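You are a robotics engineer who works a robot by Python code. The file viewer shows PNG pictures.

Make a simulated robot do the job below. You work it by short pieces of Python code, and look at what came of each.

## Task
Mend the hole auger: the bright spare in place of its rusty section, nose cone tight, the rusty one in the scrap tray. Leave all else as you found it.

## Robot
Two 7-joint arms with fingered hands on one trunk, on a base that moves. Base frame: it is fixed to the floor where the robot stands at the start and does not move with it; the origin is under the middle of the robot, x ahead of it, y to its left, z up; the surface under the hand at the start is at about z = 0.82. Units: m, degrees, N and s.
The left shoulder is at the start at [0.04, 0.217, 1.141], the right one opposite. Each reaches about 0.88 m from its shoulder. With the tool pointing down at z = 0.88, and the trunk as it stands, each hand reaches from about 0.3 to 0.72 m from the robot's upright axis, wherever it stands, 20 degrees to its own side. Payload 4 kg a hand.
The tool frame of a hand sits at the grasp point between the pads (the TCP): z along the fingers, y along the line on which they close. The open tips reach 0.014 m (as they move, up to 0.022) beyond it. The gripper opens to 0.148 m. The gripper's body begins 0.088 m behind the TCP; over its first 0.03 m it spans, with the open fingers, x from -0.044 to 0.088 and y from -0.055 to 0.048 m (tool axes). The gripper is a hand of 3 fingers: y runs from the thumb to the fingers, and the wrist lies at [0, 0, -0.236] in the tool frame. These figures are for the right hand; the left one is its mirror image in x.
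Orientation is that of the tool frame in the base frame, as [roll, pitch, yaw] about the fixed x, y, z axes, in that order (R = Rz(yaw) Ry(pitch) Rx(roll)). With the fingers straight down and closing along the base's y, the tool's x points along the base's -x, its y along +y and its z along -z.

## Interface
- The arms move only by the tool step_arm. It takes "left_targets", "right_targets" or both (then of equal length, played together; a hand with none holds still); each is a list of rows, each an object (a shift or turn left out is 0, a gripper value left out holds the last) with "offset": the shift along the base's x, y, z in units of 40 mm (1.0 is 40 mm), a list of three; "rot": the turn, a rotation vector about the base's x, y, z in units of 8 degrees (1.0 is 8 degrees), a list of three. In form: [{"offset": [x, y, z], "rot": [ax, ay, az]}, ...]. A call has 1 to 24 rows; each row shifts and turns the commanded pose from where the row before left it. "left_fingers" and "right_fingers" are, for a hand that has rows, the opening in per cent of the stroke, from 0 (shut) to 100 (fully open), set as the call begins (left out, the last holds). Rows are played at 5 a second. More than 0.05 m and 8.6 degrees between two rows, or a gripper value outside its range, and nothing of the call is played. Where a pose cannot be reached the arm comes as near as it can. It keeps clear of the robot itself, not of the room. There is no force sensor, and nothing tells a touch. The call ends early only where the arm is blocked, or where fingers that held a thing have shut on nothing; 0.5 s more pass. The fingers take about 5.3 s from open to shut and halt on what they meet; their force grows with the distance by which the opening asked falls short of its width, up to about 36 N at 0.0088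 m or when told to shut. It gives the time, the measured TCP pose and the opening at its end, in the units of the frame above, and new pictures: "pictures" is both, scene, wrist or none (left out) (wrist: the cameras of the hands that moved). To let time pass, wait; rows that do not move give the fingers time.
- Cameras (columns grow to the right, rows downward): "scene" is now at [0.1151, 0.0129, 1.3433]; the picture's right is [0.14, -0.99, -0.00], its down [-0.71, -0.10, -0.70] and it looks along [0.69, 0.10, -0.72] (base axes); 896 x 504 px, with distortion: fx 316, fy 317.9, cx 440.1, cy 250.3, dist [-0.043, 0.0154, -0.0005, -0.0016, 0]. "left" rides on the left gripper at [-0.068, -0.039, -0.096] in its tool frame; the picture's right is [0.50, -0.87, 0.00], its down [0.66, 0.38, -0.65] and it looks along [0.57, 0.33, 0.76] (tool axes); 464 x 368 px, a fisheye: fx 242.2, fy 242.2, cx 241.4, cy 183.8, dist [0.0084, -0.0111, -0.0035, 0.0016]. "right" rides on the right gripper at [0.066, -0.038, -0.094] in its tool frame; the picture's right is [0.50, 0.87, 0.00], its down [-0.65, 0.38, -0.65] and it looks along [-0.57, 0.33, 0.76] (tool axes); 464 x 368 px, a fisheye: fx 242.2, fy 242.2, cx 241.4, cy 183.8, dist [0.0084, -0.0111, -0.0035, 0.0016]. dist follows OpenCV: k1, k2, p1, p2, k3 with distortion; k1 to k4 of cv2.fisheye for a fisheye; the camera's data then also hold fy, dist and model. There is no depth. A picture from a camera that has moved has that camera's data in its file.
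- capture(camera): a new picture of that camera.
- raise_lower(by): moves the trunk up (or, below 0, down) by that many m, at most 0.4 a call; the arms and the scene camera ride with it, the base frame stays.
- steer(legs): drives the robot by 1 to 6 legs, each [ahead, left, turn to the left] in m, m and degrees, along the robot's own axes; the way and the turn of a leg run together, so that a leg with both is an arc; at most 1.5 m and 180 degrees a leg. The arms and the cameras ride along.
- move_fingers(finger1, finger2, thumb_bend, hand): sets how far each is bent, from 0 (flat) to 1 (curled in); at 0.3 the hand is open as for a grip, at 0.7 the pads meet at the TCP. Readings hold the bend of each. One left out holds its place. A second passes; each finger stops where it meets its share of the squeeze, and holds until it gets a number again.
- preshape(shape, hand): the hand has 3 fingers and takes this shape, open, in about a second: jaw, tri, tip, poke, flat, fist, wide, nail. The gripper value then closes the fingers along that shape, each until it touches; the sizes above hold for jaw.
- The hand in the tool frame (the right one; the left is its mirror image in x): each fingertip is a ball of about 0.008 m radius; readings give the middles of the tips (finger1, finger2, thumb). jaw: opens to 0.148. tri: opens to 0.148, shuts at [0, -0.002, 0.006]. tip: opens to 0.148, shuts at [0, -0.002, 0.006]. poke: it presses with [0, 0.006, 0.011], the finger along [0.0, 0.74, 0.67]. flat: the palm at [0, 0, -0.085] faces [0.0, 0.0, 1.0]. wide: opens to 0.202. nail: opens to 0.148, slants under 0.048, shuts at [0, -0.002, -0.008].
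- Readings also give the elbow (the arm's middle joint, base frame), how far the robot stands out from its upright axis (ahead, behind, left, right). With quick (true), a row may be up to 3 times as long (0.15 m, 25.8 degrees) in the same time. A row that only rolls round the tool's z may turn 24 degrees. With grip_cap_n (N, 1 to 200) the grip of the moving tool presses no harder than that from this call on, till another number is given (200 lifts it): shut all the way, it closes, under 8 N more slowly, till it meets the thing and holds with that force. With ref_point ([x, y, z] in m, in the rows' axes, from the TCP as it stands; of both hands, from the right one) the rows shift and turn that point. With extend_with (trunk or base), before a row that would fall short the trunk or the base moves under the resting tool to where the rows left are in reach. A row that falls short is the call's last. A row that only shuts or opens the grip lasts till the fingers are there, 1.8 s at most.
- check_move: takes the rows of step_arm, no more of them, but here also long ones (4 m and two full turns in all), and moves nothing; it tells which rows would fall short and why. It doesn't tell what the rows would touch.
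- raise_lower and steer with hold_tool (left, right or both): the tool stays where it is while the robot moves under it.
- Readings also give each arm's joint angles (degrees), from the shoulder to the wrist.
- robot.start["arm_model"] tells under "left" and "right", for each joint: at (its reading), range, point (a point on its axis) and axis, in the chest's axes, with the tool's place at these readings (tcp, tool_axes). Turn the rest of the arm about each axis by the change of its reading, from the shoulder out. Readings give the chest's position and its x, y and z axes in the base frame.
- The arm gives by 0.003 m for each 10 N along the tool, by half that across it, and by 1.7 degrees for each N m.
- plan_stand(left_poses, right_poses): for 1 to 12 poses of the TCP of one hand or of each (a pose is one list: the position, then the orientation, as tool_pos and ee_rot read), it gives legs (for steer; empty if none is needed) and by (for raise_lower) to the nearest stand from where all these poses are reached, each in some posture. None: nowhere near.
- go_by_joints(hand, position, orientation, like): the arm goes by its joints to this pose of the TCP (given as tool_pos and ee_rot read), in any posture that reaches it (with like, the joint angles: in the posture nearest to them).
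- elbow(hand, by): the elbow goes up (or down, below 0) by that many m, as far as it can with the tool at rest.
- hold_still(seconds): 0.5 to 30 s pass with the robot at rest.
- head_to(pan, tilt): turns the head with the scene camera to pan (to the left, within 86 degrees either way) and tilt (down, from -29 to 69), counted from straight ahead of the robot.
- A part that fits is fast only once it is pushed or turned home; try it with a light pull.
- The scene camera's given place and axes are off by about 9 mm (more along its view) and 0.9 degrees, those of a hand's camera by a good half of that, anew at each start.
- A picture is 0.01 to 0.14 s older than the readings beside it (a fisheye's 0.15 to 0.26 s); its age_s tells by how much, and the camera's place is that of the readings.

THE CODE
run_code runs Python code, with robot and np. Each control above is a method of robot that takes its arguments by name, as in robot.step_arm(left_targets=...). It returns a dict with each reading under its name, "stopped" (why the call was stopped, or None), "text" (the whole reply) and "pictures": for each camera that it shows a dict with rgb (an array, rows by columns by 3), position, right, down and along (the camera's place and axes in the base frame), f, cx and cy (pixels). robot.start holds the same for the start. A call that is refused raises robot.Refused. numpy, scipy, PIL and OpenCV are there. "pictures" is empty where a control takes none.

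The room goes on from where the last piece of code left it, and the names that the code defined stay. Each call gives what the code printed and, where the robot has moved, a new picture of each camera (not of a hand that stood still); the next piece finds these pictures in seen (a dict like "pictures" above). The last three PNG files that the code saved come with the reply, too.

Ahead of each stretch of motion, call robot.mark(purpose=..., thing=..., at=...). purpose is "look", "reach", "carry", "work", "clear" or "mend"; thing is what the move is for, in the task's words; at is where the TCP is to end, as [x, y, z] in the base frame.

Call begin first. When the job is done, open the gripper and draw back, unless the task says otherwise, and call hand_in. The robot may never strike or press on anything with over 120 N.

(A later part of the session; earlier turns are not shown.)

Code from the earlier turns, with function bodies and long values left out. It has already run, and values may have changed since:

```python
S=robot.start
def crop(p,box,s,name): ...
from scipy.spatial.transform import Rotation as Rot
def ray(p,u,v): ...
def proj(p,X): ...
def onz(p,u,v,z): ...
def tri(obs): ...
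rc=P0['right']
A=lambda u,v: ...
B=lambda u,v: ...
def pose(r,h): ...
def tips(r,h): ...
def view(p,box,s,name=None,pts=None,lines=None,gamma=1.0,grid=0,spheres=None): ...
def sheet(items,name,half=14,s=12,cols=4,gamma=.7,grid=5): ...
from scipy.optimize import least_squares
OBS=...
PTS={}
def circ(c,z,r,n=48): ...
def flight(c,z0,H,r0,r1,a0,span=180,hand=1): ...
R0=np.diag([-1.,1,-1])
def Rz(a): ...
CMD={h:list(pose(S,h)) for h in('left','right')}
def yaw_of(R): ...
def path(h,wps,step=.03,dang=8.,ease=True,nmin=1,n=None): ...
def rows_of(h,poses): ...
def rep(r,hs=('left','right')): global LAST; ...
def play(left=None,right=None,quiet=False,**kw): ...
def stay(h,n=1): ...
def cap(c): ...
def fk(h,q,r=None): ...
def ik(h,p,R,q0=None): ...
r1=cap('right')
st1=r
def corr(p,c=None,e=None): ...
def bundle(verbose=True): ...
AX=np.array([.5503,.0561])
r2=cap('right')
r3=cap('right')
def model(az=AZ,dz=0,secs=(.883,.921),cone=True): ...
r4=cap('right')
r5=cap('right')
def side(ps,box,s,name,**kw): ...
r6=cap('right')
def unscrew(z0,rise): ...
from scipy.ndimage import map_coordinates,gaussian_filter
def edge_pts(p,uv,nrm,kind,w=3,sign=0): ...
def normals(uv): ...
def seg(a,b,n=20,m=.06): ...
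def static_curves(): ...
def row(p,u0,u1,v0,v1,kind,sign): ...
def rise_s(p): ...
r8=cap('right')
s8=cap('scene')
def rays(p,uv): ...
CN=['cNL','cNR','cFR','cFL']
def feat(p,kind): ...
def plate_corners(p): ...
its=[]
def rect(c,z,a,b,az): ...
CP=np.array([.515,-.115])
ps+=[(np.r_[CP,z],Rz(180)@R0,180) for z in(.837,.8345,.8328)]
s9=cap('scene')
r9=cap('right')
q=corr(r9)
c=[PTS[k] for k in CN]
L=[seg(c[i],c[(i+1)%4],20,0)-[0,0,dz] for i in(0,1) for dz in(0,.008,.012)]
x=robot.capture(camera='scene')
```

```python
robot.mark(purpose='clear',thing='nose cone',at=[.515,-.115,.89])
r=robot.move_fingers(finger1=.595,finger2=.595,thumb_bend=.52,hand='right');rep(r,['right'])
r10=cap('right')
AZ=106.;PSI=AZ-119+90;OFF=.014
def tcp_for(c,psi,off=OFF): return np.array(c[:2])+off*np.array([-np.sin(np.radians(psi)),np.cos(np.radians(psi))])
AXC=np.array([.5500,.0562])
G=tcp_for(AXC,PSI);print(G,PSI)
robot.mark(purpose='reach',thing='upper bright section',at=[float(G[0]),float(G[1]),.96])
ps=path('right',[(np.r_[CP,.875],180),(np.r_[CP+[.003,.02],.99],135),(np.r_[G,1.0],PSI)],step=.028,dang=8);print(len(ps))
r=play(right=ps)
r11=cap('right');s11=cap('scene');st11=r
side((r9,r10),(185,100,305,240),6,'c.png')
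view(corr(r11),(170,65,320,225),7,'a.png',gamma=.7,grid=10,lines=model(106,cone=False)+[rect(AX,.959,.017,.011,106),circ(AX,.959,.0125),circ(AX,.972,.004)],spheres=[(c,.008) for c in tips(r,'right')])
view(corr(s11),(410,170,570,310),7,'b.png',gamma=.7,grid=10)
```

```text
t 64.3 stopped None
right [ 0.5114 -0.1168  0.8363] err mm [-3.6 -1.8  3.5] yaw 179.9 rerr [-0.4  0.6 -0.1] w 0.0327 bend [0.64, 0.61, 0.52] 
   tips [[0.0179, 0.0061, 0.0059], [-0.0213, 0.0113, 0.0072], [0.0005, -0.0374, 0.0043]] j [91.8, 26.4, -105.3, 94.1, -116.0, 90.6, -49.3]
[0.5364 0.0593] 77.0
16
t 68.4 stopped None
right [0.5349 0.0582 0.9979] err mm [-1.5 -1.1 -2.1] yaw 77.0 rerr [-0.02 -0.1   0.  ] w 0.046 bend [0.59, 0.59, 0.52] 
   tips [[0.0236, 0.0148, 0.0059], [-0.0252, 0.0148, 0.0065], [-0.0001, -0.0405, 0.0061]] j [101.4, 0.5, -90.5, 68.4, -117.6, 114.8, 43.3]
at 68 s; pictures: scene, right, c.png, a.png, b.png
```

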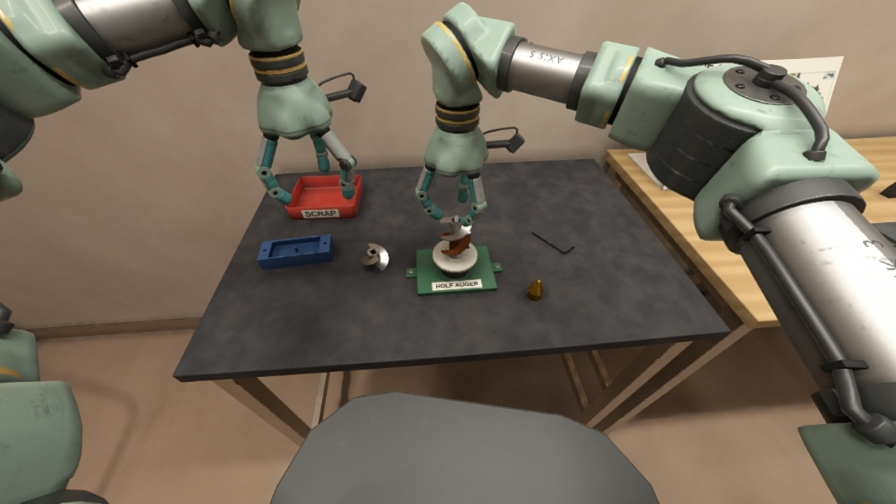

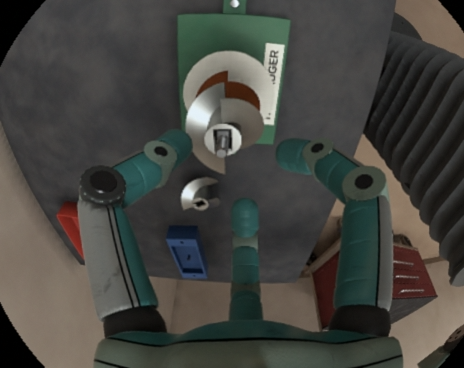

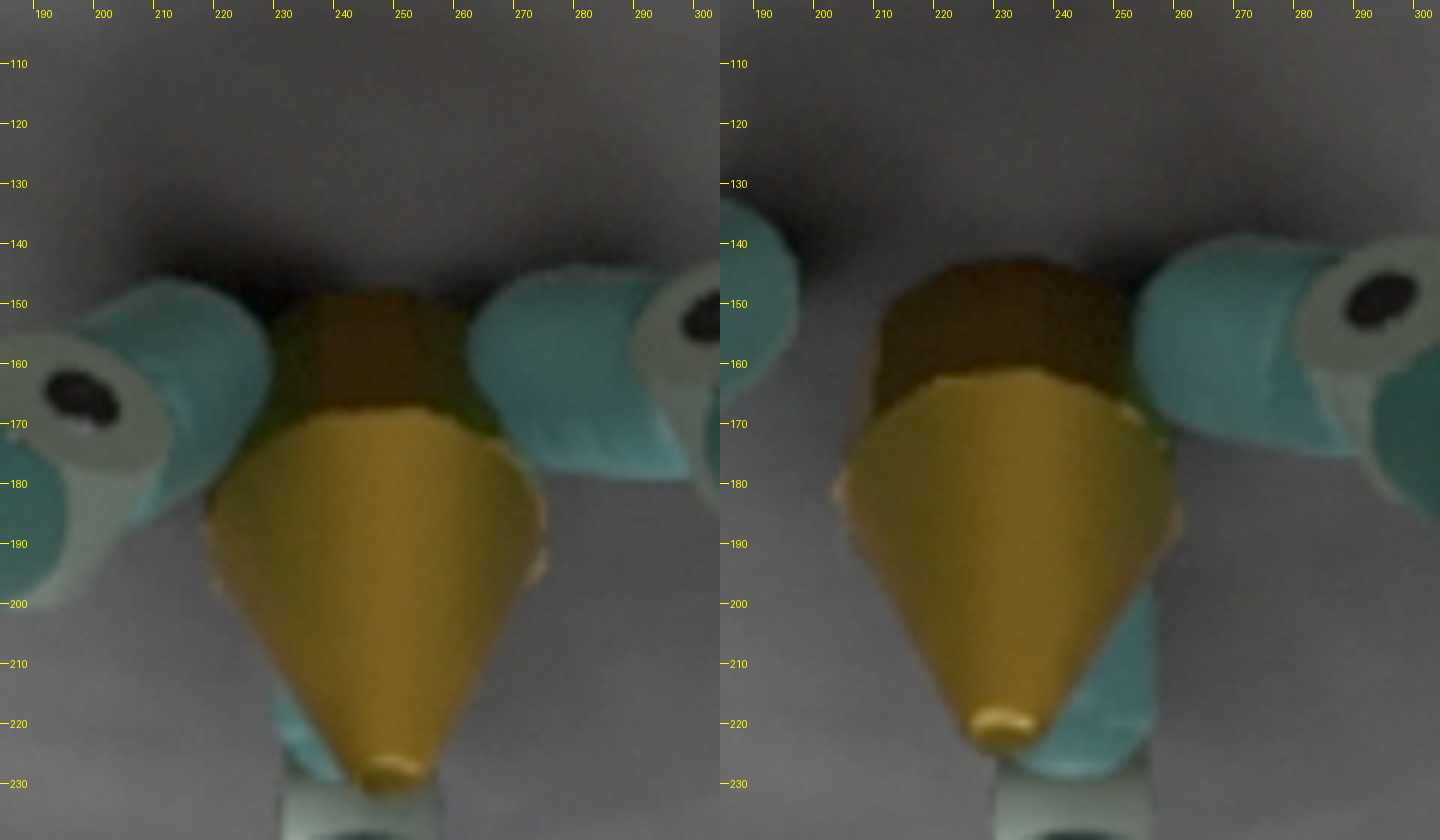

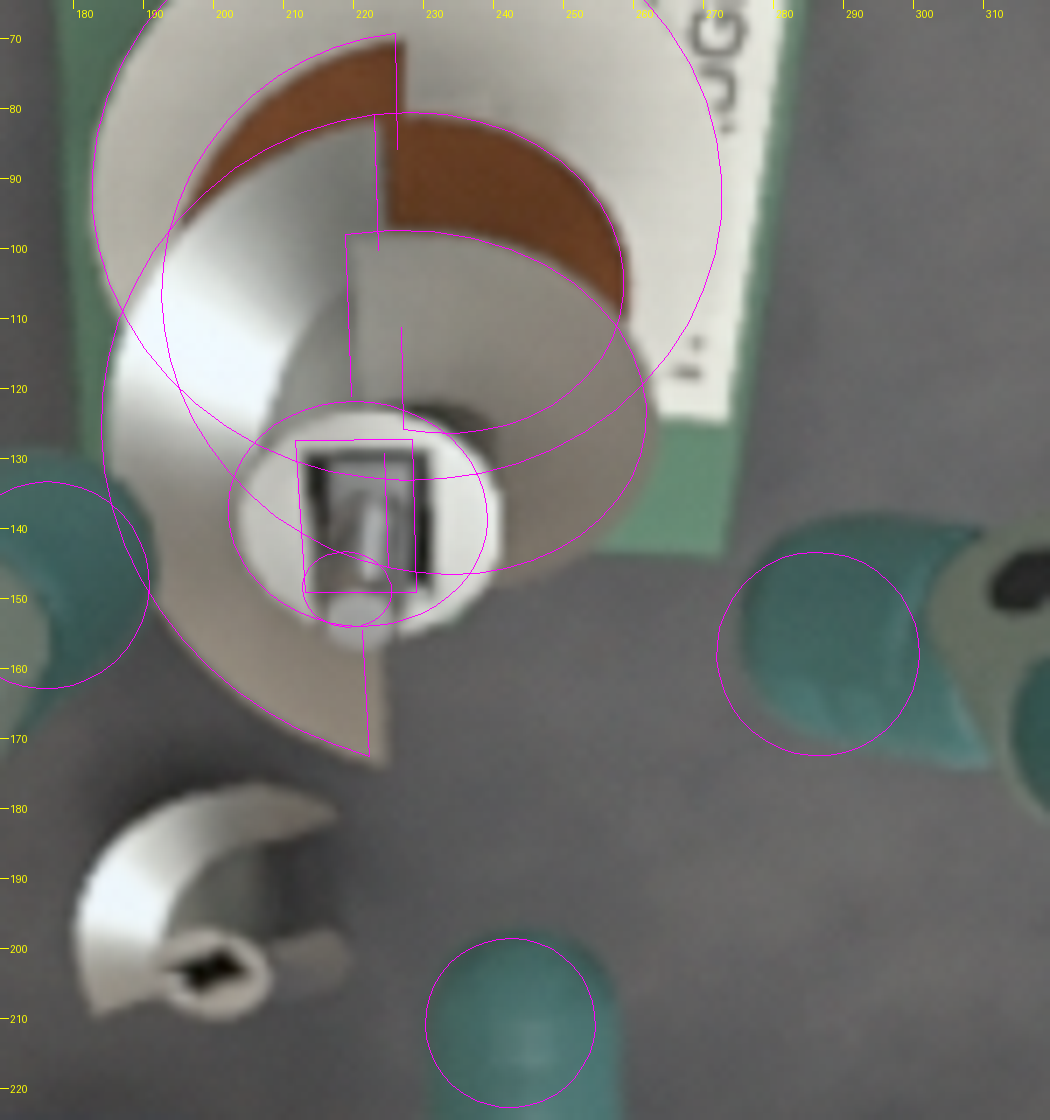

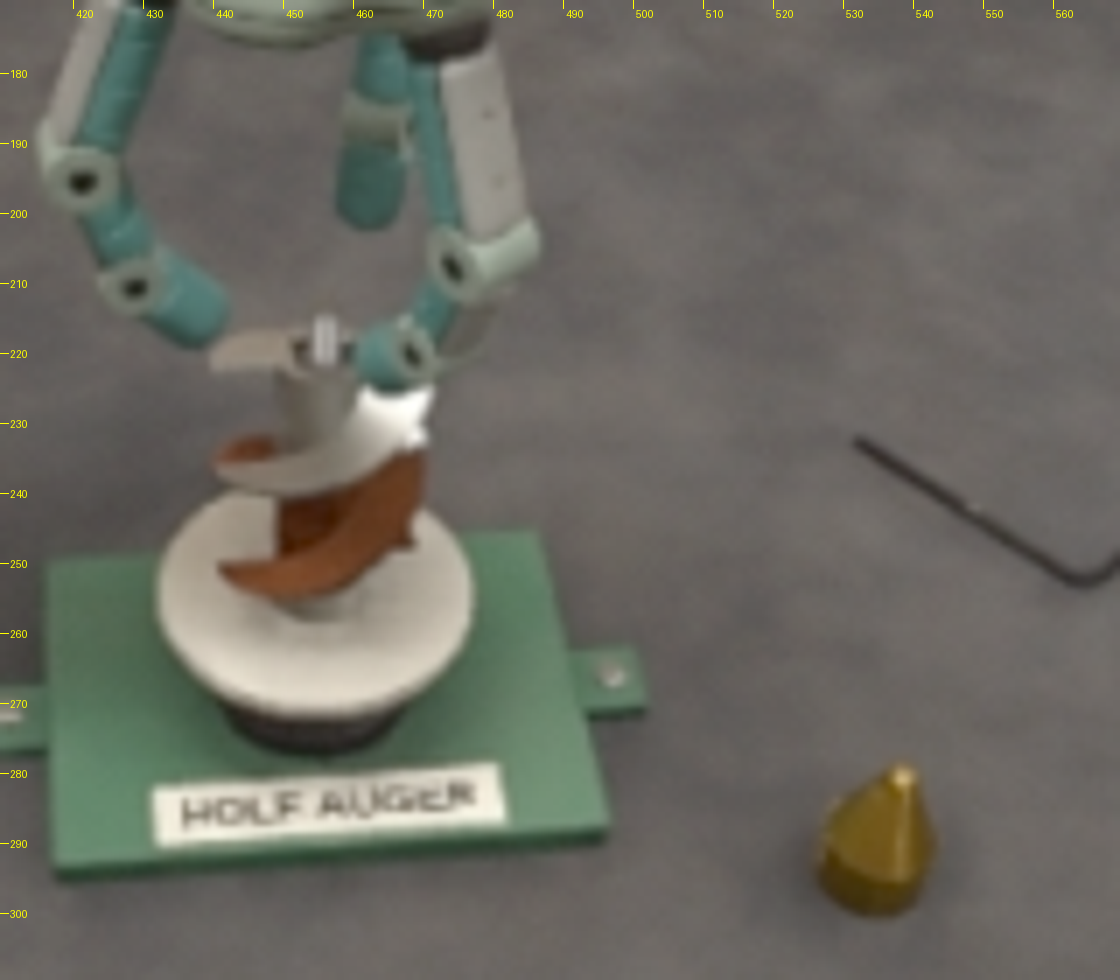

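```python
def in_tool(p,st,h):
    q=corr(p);t,R=pose(st,h);w=dict(q)
    w['position']=R.T@(q['position']-t)
    for k in('right','down','along'):w[k]=R.T@q[k]
    return w
def on_fplane(w,u,v,az):
    e=np.array([np.cos(np.radians(az)),np.sin(np.radians(az)),0]);n=np.array([-e[1],e[0],0])
    o,d=ray(w,u,v);X=o-d*(o@n)/(d@n);return np.array([X@e,X[2],np.linalg.norm(X-o)])*1000
w=in_tool(r11,st11,'right');print(w['position'],in_tool(r1,st1,'right')['position'],in_tool(rc,S,'right')['position'])
print(on_fplane(w,290.5,154.5,30),on_fplane(w,309.5,157,30))
for k,uv in plate_corners(r11).items(): OBS[k].append((r11,*uv))
OBS['cNR'].append((r9,108.2,125.8));OBS['spare'].append((r11,199.6,203.4))
OBS['stud']=[(r11,221,153.3),(s8,455.9,213.3)]
bundle()
view(corr(r11),(130,110,370,215),6.5,'a.png',gamma=.7,grid=10,spheres=[(c,.008) for c in tips(st11,'right')])
view(corr(s11),(410,170,490,235),14,'b.png',gamma=.7,grid=10,spheres=[(c,.008) for c in tips(st11,'right')])
```

```text
[ 0.0762 -0.0434 -0.1026] [ 0.0756 -0.0445 -0.1014] [ 0.0751 -0.0442 -0.1026]
[ 30.7762   5.7786 132.8454] [ 39.9498  -3.2061 124.9723]
cost 44.792459915833305 {'scene': array([-0.0044,  0.0051,  0.0036, -0.0102, -0.0087,  0.0003]), 'right': array([-0.0004, -0.0024, -0.0142,  0.0008, -0.0055,  0.0094]), 'left': array([-0.0045,  0.0016,  0.0011,  0.0032,  0.0053, -0.002 ])} 0.0010047797802679084 [0.0014 0.0016 0.0014 0.0028 0.0026 0.0022 0.0005 0.001  0.0012 0.0019
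 0.0019 0.0019 0.0009 0.0012 0.0013 0.003  0.0033 0.0024 0.0014]
tip [0.5499 0.0558 1.0051] [0.0004 0.0003 0.0016]
scrL [0.5287 0.1453 0.8244] [0.0007 0.0006 0.0019]
scrR [ 0.5697 -0.0344  0.8244] [0.0007 0.0005 0.0019]
cNL [0.4741 0.1201 0.8284] [0.0004 0.0004 0.0017]
cNR [ 0.5094 -0.0353  0.8284] [0.0003 0.0003 0.0017]
cFR [ 0.6256 -0.0086  0.8284] [0.0004 0.0004 0.0017]
spare [0.5483 0.2294 0.8534] [0.0006 0.0007 0.0018]
b1 [0.5648 0.3465 0.8466] [0.0009 0.0011 0.0021]
b2 [0.5252 0.4704 0.8466] [0.0012 0.0018 0.0022]
tNL [0.254  0.5036 0.8118] [0.0012 0.0021 0.0025]
key [ 0.6928 -0.1164  0.8187] [0.0012 0.0008 0.0021]
b3 [0.5952 0.3456 0.8465] [0.001  0.0012 0.0022]
b4 [0.5499 0.4893 0.8465] [0.0014 0.0019 0.0022]
cFL [0.5902 0.1468 0.8283] [0.0004 0.0004 0.0017]
sf1 [0.5697 0.2494 0.8554] [0.0007 0.0007 0.0019]
sf2 [0.5264 0.2091 0.8553] [0.0006 0.0007 0.0019]
sb [0.5261 0.2098 0.8191] [0.0006 0.0007 0.002 ]
f1 [0.5565 0.027  0.9603] [0.0011 0.0006 0.0022]
f2 [0.5417 0.0834 0.9264] [0.0009 0.0005 0.0023]
f3 [0.5428 0.0841 0.8848] [0.0009 0.0005 0.0024]
stud [0.549  0.0563 0.9752] [0.0005 0.0011 0.0022]
[('K', 'right', array([-0.4,  1.3])), ('K', 'right', array([ 1. , -0.7]))]
at 68 s; pictures: a.png, b.png
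```

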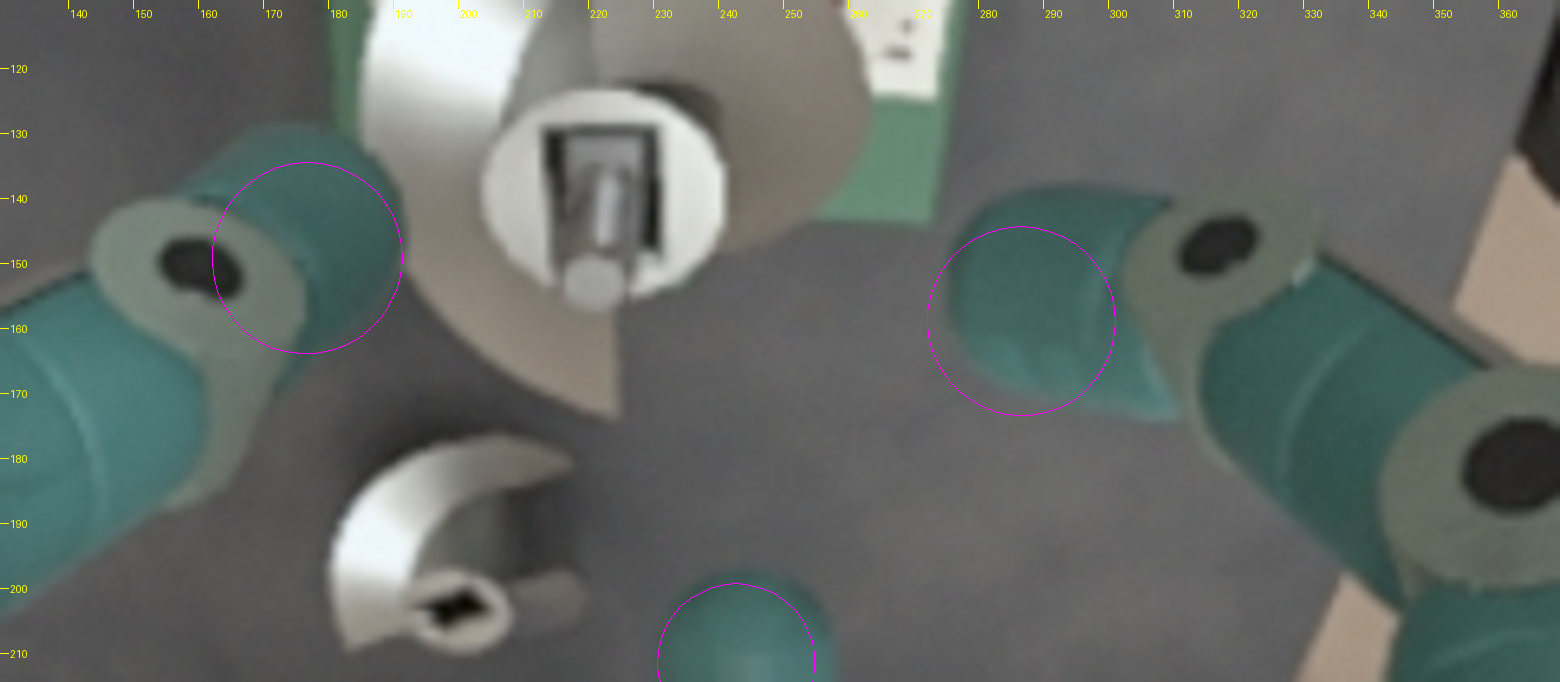

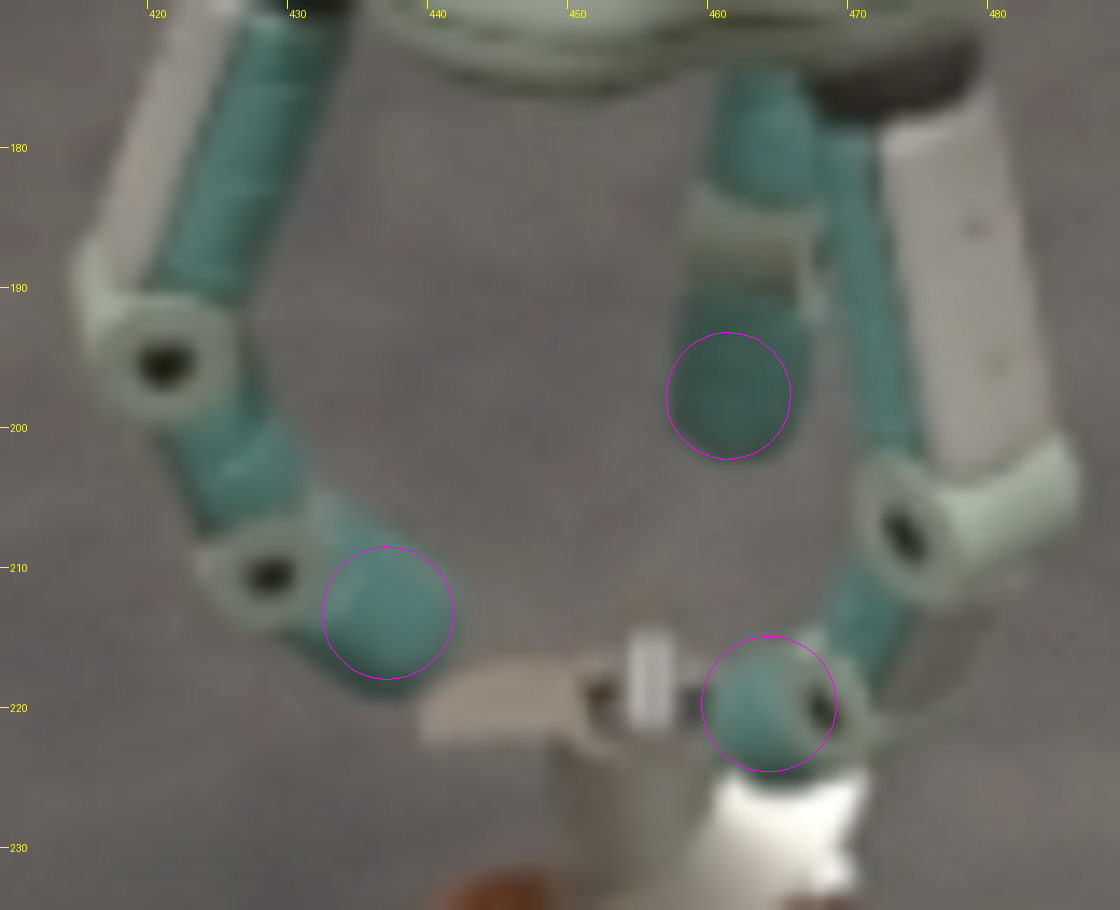

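```python
def clearance(thc,off,d,hub=12.5):
    th,rr=np.meshgrid(np.arange(0,180.1,1.5),np.linspace(12.5,29.3,12));th=th.ravel();rr=rr.ravel()
    F=np.vstack([np.stack([rr*np.cos(np.radians(a-th)),rr*np.sin(np.radians(a-th))-off,38*th/180],1) for a in(90+thc,270+thc)])
    out=[]
    rc_=(-off+np.sqrt(off**2-4*(off**2-(hub+7)**2)))/2
    for az,rs in((30,np.linspace(28,rc_,10)),(150,np.linspace(28,rc_,10)),(270,np.linspace(41,off+hub+7,4))):
        e=np.array([np.cos(np.radians(az)),np.sin(np.radians(az)),0]);m=[]
        for r_ in rs:
            a=e*r_+[0,0,d];b=e*(r_+14)+[0,0,d-10]
            t=np.clip((F-a)@(b-a)/((b-a)@(b-a)),0,1);m.append((np.linalg.norm(F-a-t[:,None]*(b-a),axis=1)-8.7-.8*t).min())
        out+=[min(m),m[-1]]
    return np.round(out,1),round(rc_,1)
for off in(13,14.5):
  for d in(4.5,6,7.5):
    for thc in(112,116,120,124): print(off,d,thc,*clearance(thc,off,d))
q=corr(r11)
for z in(.9595,.961):
    a,b=onz(q,220.5,98,z),onz(q,225.2,174.5,z);print(a,b,(a+b)/2,np.linalg.norm(a-b),np.degrees(np.arctan2(*(b-a)[1::-1])),np.linalg.norm(onz(q,203.7,139,z)-onz(q,241,139.5,z)),np.linalg.norm(onz(q,213.5,138,z)-onz(q,231.1,138,z)),np.linalg.norm(onz(q,216.3,134,z)-onz(q,228.4,134,z)),onz(q,222.3,139.2,z))
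```

```text
13 4.5 112 [5.1 5.1 1.6 3.1 7.4 7.4] 9.4
13 4.5 116 [3.7 3.7 2.4 3.8 8.1 8.1] 9.4
13 4.5 120 [2.2 2.2 3.2 4.5 8.8 8.8] 9.4
13 4.5 124 [0.1 0.5 3.9 5.2 8.2 8.2] 9.4
13 6 112 [5.3 5.3 0.2 1.8 6.2 6.2] 9.4
13 6 116 [3.8 3.8 1.  2.5 6.9 6.9] 9.4
13 6 120 [2.1 2.1 1.8 3.2 7.5 7.5] 9.4
13 6 124 [0.  0.2 2.6 3.9 8.2 8.2] 9.4
13 7.5 112 [ 5.5  5.5 -1.1  0.6  4.9  4.9] 9.4
13 7.5 116 [ 3.8  3.8 -0.4  1.3  5.6  5.6] 9.4
13 7.5 120 [1.9 1.9 0.4 2.  6.3 6.3] 9.4
13 7.5 124 [-0.1 -0.   1.2  2.7  7.   7. ] 9.4
14.5 4.5 112 [6.2 6.2 2.1 3.9 7.4 7.4] 7.7
14.5 4.5 116 [5.  5.  2.9 4.6 8.1 8.1] 7.7
14.5 4.5 120 [3.5 3.5 3.7 5.3 8.8 8.8] 7.7
14.5 4.5 124 [1.4 1.8 4.5 6.  8.2 8.2] 7.7
14.5 6 112 [6.4 6.4 0.8 2.7 6.2 6.2] 7.7
14.5 6 116 [5.  5.  1.5 3.4 6.9 6.9] 7.7
14.5 6 120 [3.4 3.4 2.3 4.1 7.5 7.5] 7.7
14.5 6 124 [1.3 1.6 3.1 4.8 8.2 8.2] 7.7
14.5 7.5 112 [ 6.6  6.6 -0.6  1.4  4.9  4.9] 7.7
14.5 7.5 116 [5.  5.  0.2 2.1 5.6 5.6] 7.7
14.5 7.5 120 [3.2 3.2 0.9 2.8 6.3 6.3] 7.7
14.5 7.5 124 [1.2 1.3 1.7 3.5 7.  7. ] 7.7
[0.5577 0.0272 0.9595] [0.5402 0.0842 0.9595] [0.549  0.0557 0.9595] 0.059625871149637376 107.06885737087946 0.02510164569903973 0.011794124057284798 0.008022564852905076 [0.5495 0.0554 0.9595]
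[0.5577 0.0266 0.961 ] [0.5404 0.083  0.961 ] [0.5491 0.0548 0.961 ] 0.0589916211940421 107.06885737087948 0.02483463546735641 0.011668668067872996 0.007937227543720247 [0.5496 0.0545 0.961 ]
at 68 s; pictures: none, as the robot has not moved
```

```python
AX=np.array([.5497,.0558]);AXC=np.array([.5494,.0562]);OFF=.0128
G=tcp_for(AXC,77,OFF);ZT=.961
robot.mark(purpose='reach',thing='upper bright section',at=[float(G[0]),float(G[1]),ZT])
r=play(right=path('right',[(np.r_[G,ZT],77)],step=.012))
r12=cap('right')
r=robot.move_fingers(finger1=.72,finger2=.72,thumb_bend=.61,hand='right');rep(r,['right']);print(r['text'][:300])
r13=cap('right');s13=cap('scene');st13=r
side((r12,r13),(160,80,310,220),5,'a.png')
view(corr(s13),(410,185,490,275),11,'b.png',gamma=.7,grid=10)
```

```text
t 69.7 stopped None
right [0.5355 0.0575 0.96  ] err mm [-1.4 -1.6 -1. ] yaw 77.1 rerr [-0.04 -0.19  0.1 ] w 0.046 bend [0.59, 0.59, 0.52] 
   tips [[0.0236, 0.0148, 0.0059], [-0.0252, 0.0148, 0.0065], [-0.0001, -0.0405, 0.0061]] j [97.5, 0.9, -91.3, 70.0, -119.2, 111.4, 45.8]
t 71.1 stopped None
right [0.5367 0.0551 0.9614] err mm [-0.2 -4.   0.4] yaw 76.4 rerr [-0.2   0.46 -0.6 ] w 0.0272 bend [0.64, 0.69, 0.6] 
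   tips [[0.0144, 0.0122, 0.0091], [-0.0065, 0.0063, 0.0063], [0.0001, -0.0283, 0.0069]] j [97.7, 0.8, -91.4, 69.1, -118.9, 111.9, 45.4]
t: 71.1
left_tool_pos: [0.4889, 0.2653, 1.0632]
left_ee_rot: [-179.9, 0.0, 165.1]
left_width: 0.0881
left_shape: jaw
left_bend: [0.46, 0.46, 0.46]
left_fingertips: [[-0.045, 0.0268, 0.0055], [0.0456, 0.026, 0.006], [-0.0006, -0.0519, 0.0062]]
left_joint angles: [113.4, 46.4, -95.2, 97.4, -115.6, 123
at 71 s; pictures: scene, right, a.png, b.png
```

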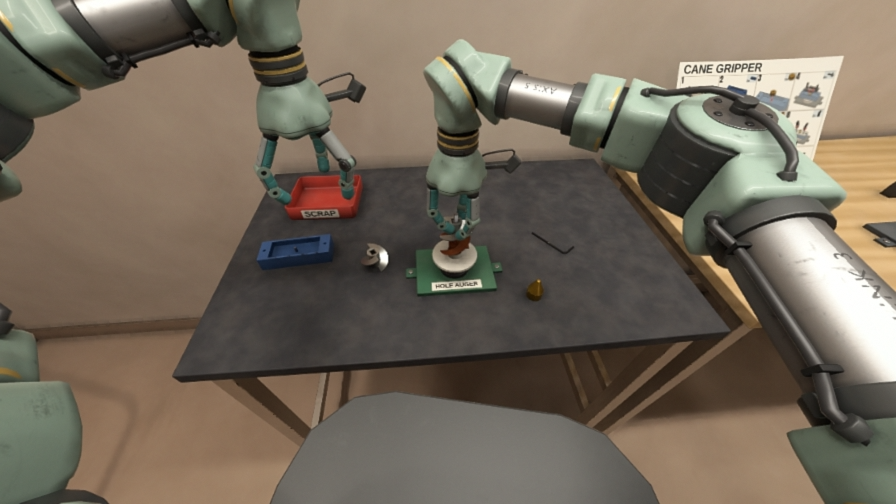

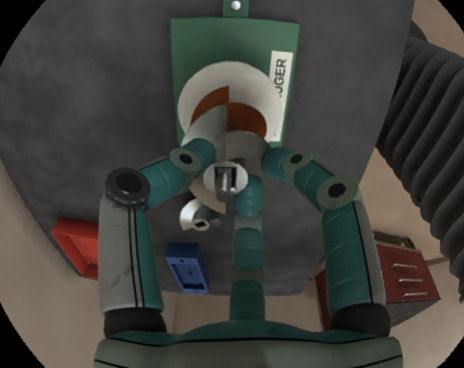

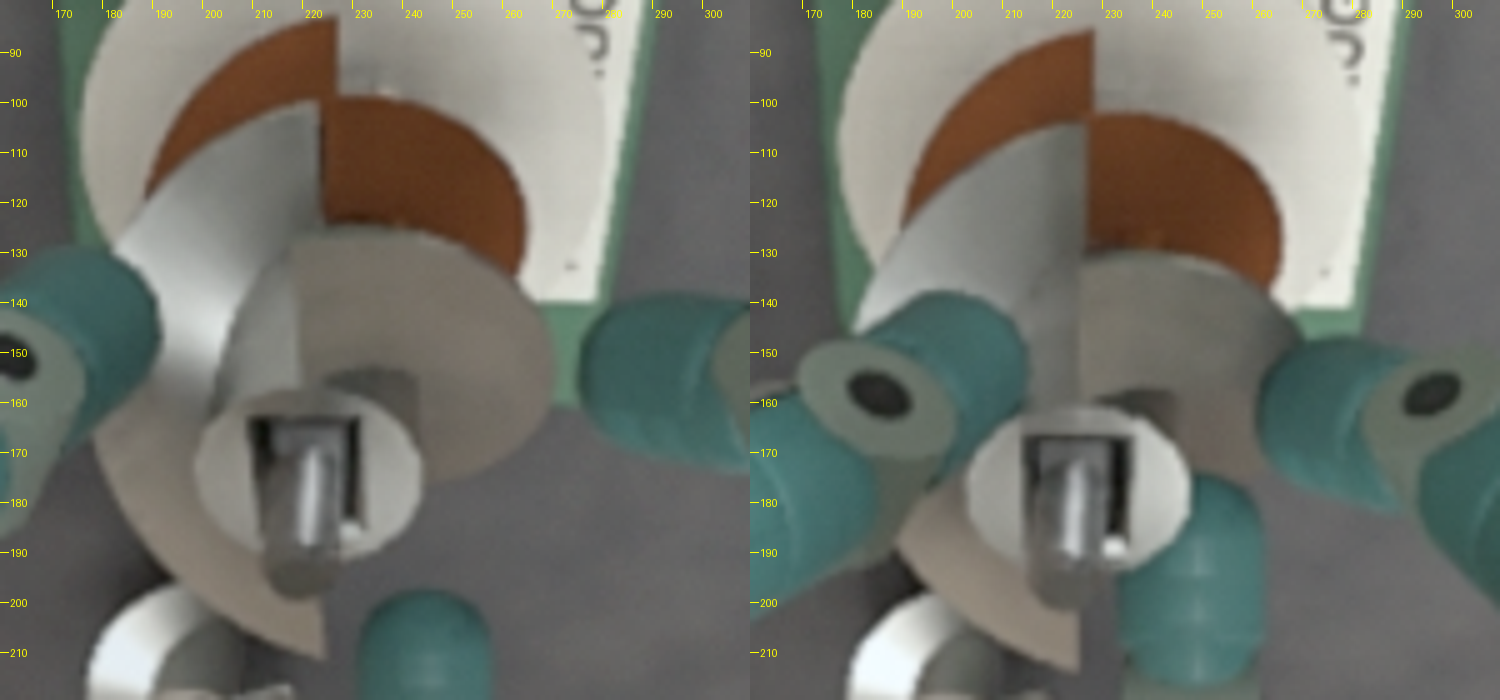

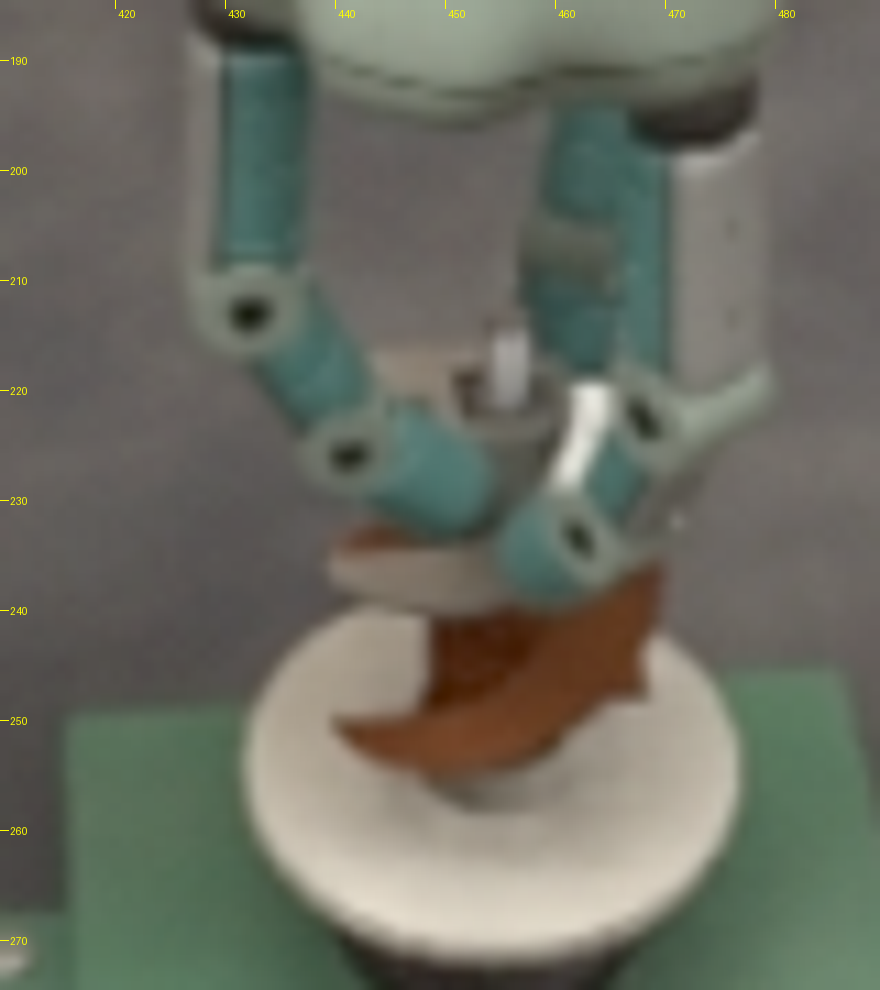

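```python
HS=.038;RF=.0295;RH=.0125
def sec_curves():
    t=np.linspace(0,1,46);C=[]
    for a0 in(0,180):
        a=np.radians(a0+180*t);C.append(np.stack([RF*np.cos(a),RF*np.sin(a),-HS+HS*t],1))
        e=np.array([np.cos(np.radians(a0)),0,0])
        C.append(seg(e*(RH+.001),e*RF,10,0.05));C.append(seg(e*(RH+.001),e*RF,10,0.05)-[0,0,HS])
    C.append(circ([0,0],0,RH,40))
    Q=rect([0,0],0,.0172,.0116,0)
    C+=[seg(Q[i],Q[i+1],8,.1) for i in range(4)]
    return C
def sec_lines(c,Rm): return [L@Rm.T+c for L in sec_curves()]
FEAT={'t0':[RF,0,0],'t1':[-RF,0,0],'b0':[RF,0,-HS],'b1':[-RF,0,-HS],'c':[0,0,0]}
def fit_pts(obs,c0,az0,tilt_sd=5,zsd=.01):
    def Rm(x): return Rot.from_rotvec([x[3],x[4],0],degrees=True).as_matrix()@Rz(x[5])
    def f(x): return np.concatenate([(proj(q,Rm(x)@np.array(FEAT[k] if isinstance(k,str) else k)+x[:3])[0]-[a,b])/.5 for q,k,a,b in obs]+[x[3:5]/tilt_sd,[(x[2]-c0[2])/zsd]])
    s=least_squares(f,np.r_[c0,0,0,az0],x_scale=[.001]*3+[1]*3);return s.x,Rm(s.x),s.cost
q=corr(r13)
x,Rm_,c_=fit_pts([(q,'t1',225.6,131),(q,'t0',225.6,214),(q,'b1',227,103.4),(q,'c',225.2,177.3)],np.r_[AX,.96],105);print(x,c_)
print((tips(st13,'right')-x[:3])@Rm_*1000)
q2=corr(r12);print(fit_pts([(q2,'t1',218.2,127),(q2,'t0',224.8,211.8),(q2,'b1',223,99.5),(q2,'c',221,174.3)],np.r_[AX,.96],105)[0::2])
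view(q,(165,90,315,225),8,'a.png',gamma=.7,grid=10,lines=sec_lines(x[:3],Rm_),spheres=[(c,.008) for c in tips(st13,'right')])
view(corr(s13),(420,200,490,260),14,'b.png',gamma=.7,grid=10,lines=sec_lines(x[:3],Rm_),spheres=[(c,.008) for c in tips(st13,'right')])
r14=cap('right');side((r13,r14),(160,80,310,220),5,'c.png')
```

```text
[  0.5478   0.057    0.9604   1.0754  -1.1611 103.4616] 0.7487063167929805
[[ -6.6778  28.9662  -7.1169]
 [  9.2856  14.1231  -5.0403]
 [-12.348  -13.6557  -6.2237]]
(array([  0.5487,   0.0573,   0.9587,   0.4394,   0.0724, 107.0765]), np.float64(1.4884977404389832))
at 71 s; pictures: a.png, b.png, c.png
```

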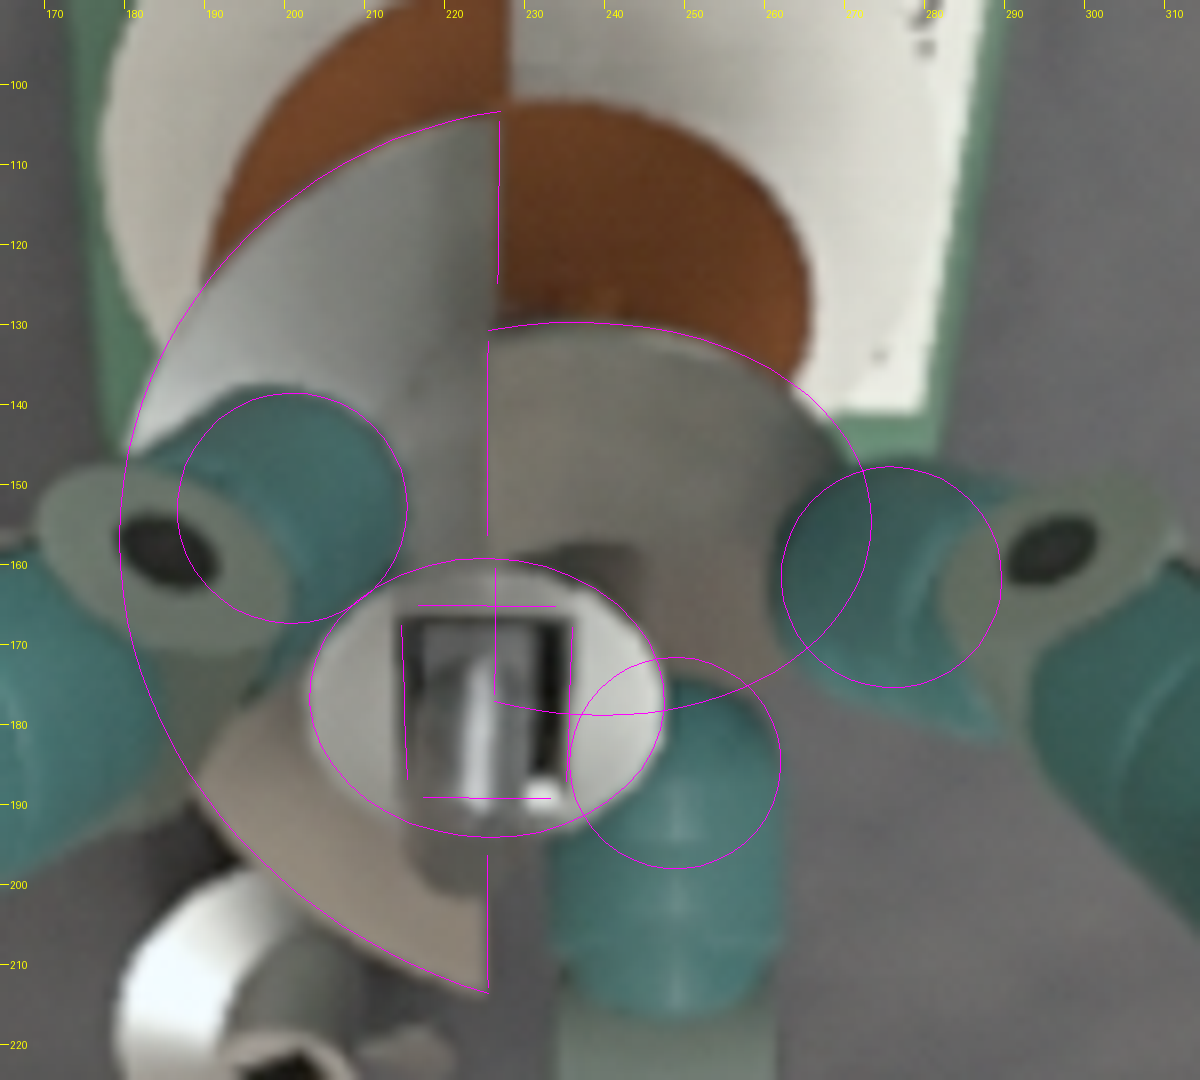

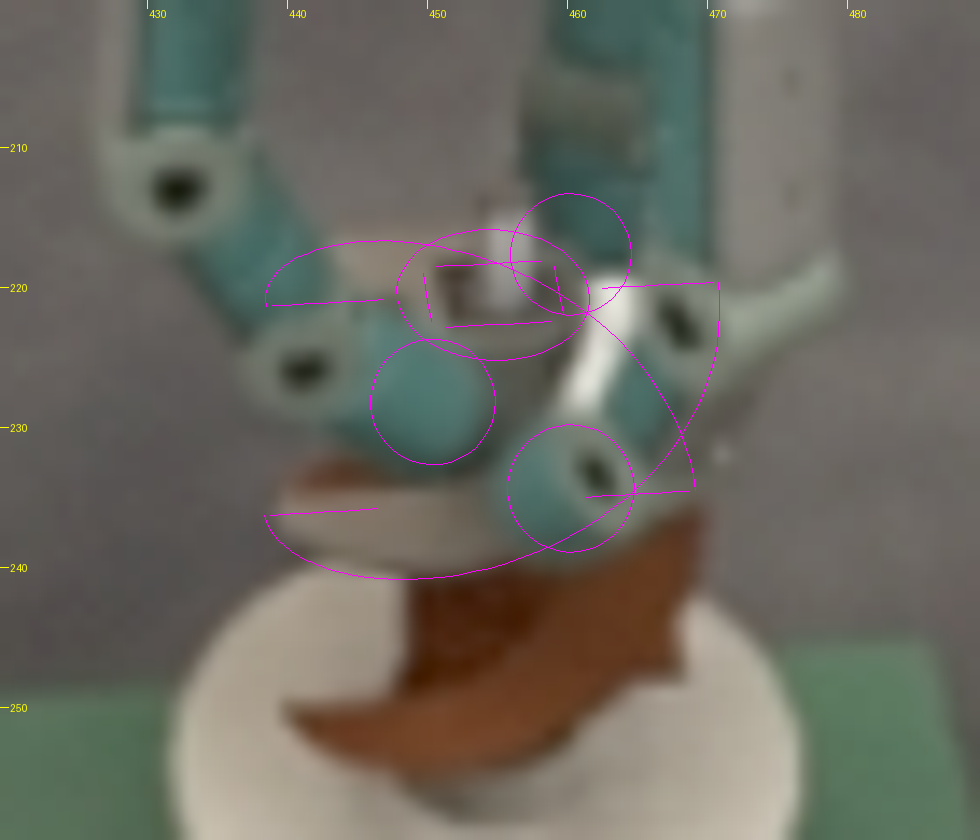

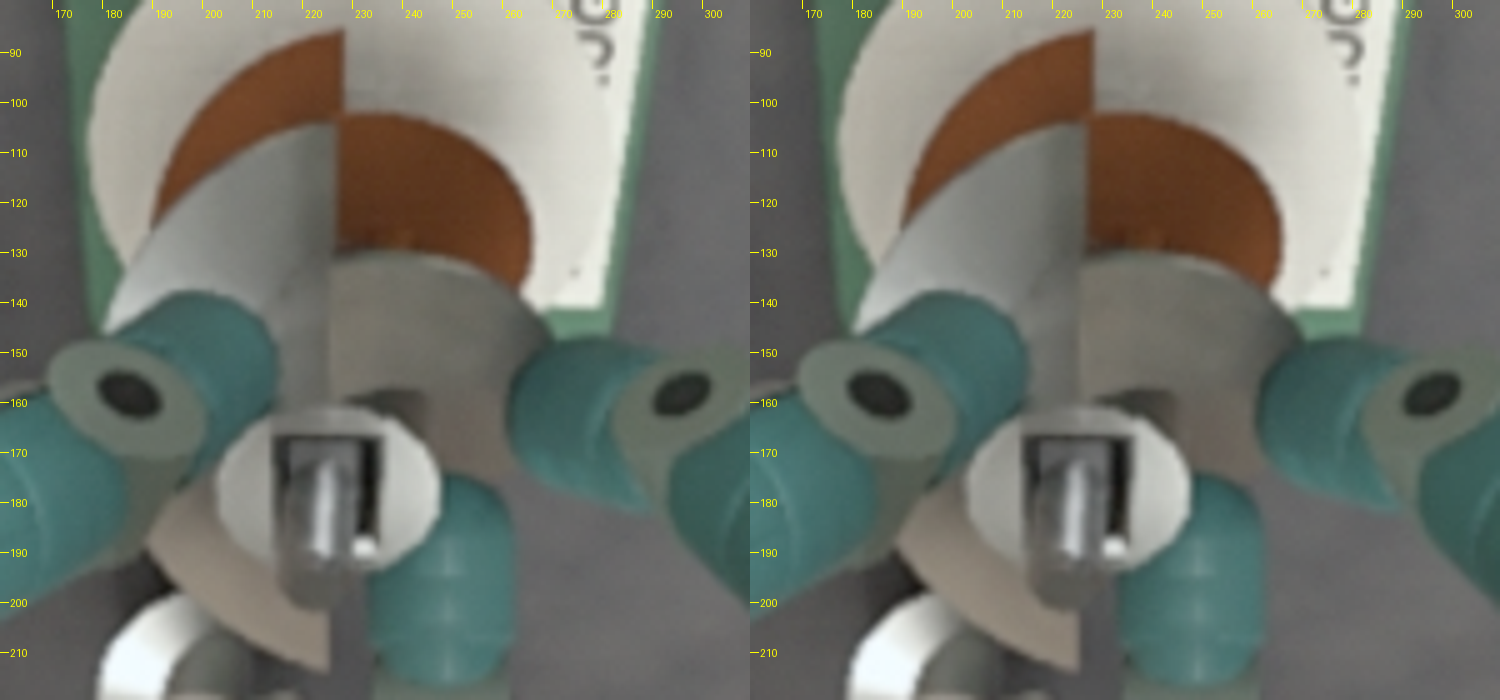

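```python
robot.mark(purpose='mend',thing='upper bright section',at=[float(G[0]),float(G[1]),ZT])
r=robot.move_fingers(finger1=.625,hand='right');rep(r,['right'])
r14=cap('right');st14=r
side((r13,r14),(160,80,310,220),5,'c.png')
```

```text
t 72.1 stopped None
right [0.5391 0.0564 0.9605] err mm [ 2.2 -2.7 -0.5] yaw 76.7 rerr [ 0.18 -0.56 -0.3 ] w 0.0323 bend [0.6, 0.72, 0.61] 
   tips [[0.0176, 0.0175, 0.0099], [-0.0002, 0.0067, 0.0034], [0.0001, -0.027, 0.0075]] j [97.5, 1.1, -91.2, 70.0, -119.4, 111.2, 46.1]
at 72 s; pictures: scene, right, c.png
```

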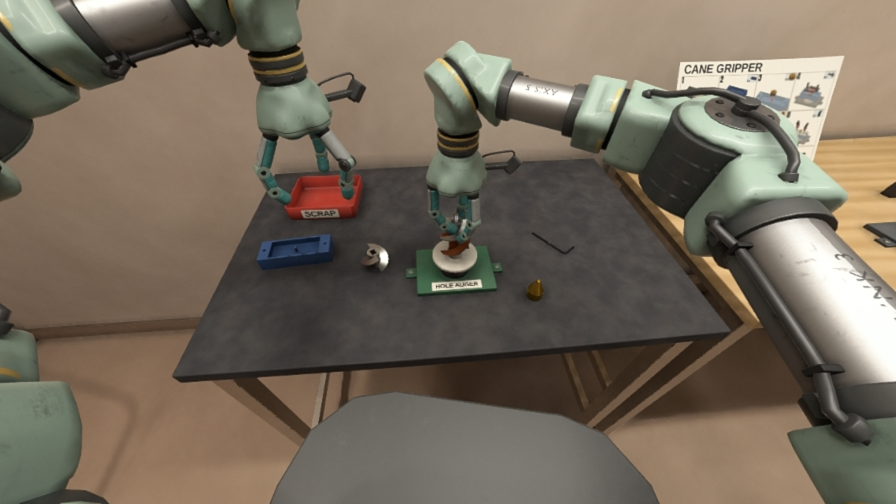

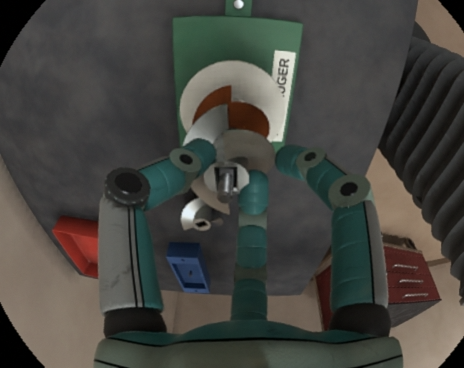

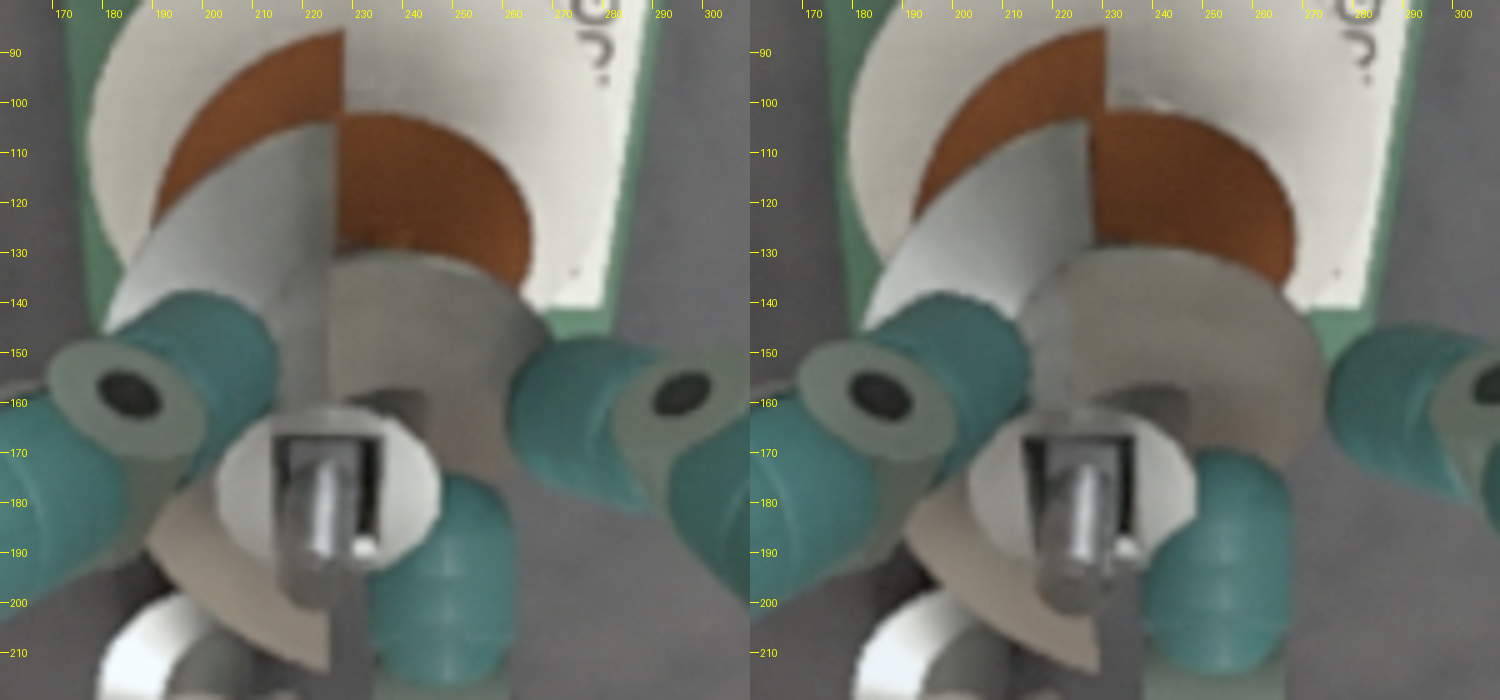

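```python
CMD['right'][0]=CMD['right'][0]+np.array([-.0009,-.0009,-.0005])
AXC=np.array([.5492,.056])
dirv=lambda a:np.array([np.cos(np.radians(a)),np.sin(np.radians(a))])
G=AXC+.0065*dirv(251);ZT=.959
robot.mark(purpose='mend',thing='upper bright section',at=[float(G[0]),float(G[1]),ZT])
r=robot.move_fingers(finger1=.535,finger2=.58,thumb_bend=.555,hand='right');rep(r,['right'])
r=play(right=path('right',[(np.r_[G,ZT],101)],n=4))
r15=cap('right');s15=cap('scene');st15=r
L=sec_lines(np.r_[AX,.96],Rz(107))
view(corr(r15),(165,90,335,225),8,'a.png',gamma=.7,grid=10,lines=L,spheres=[(c,.008) for c in tips(r,'right')])
view(corr(s15),(420,195,500,260),13,'b.png',gamma=.7,grid=10,lines=L,spheres=[(c,.008) for c in tips(r,'right')])
```

```text
t 73.3 stopped None
right [0.5361 0.0583 0.9597] err mm [ 0.1  0.1 -0.8] yaw 76.9 rerr [ 0.07 -0.12 -0.1 ] w 0.0501 bend [0.53, 0.57, 0.55] 
   tips [[0.0342, 0.0196, 0.0069], [-0.0277, 0.0164, 0.0059], [-0.0001, -0.0362, 0.006]] j [97.3, 1.1, -91.1, 70.2, -119.2, 111.2, 46.1]
t 74.6 stopped None
right [0.5467 0.0498 0.9569] err mm [-0.4 -0.1 -2.1] yaw 101.1 rerr [-0.06  0.29  0.1 ] w 0.0501 bend [0.53, 0.57, 0.55] 
   tips [[0.0342, 0.0196, 0.0069], [-0.0277, 0.0164, 0.0059], [-0.0001, -0.0362, 0.006]] j [98.6, 1.1, -94.4, 67.5, -115.3, 108.7, 20.1]
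at 75 s; pictures: scene, right, a.png, b.png
```

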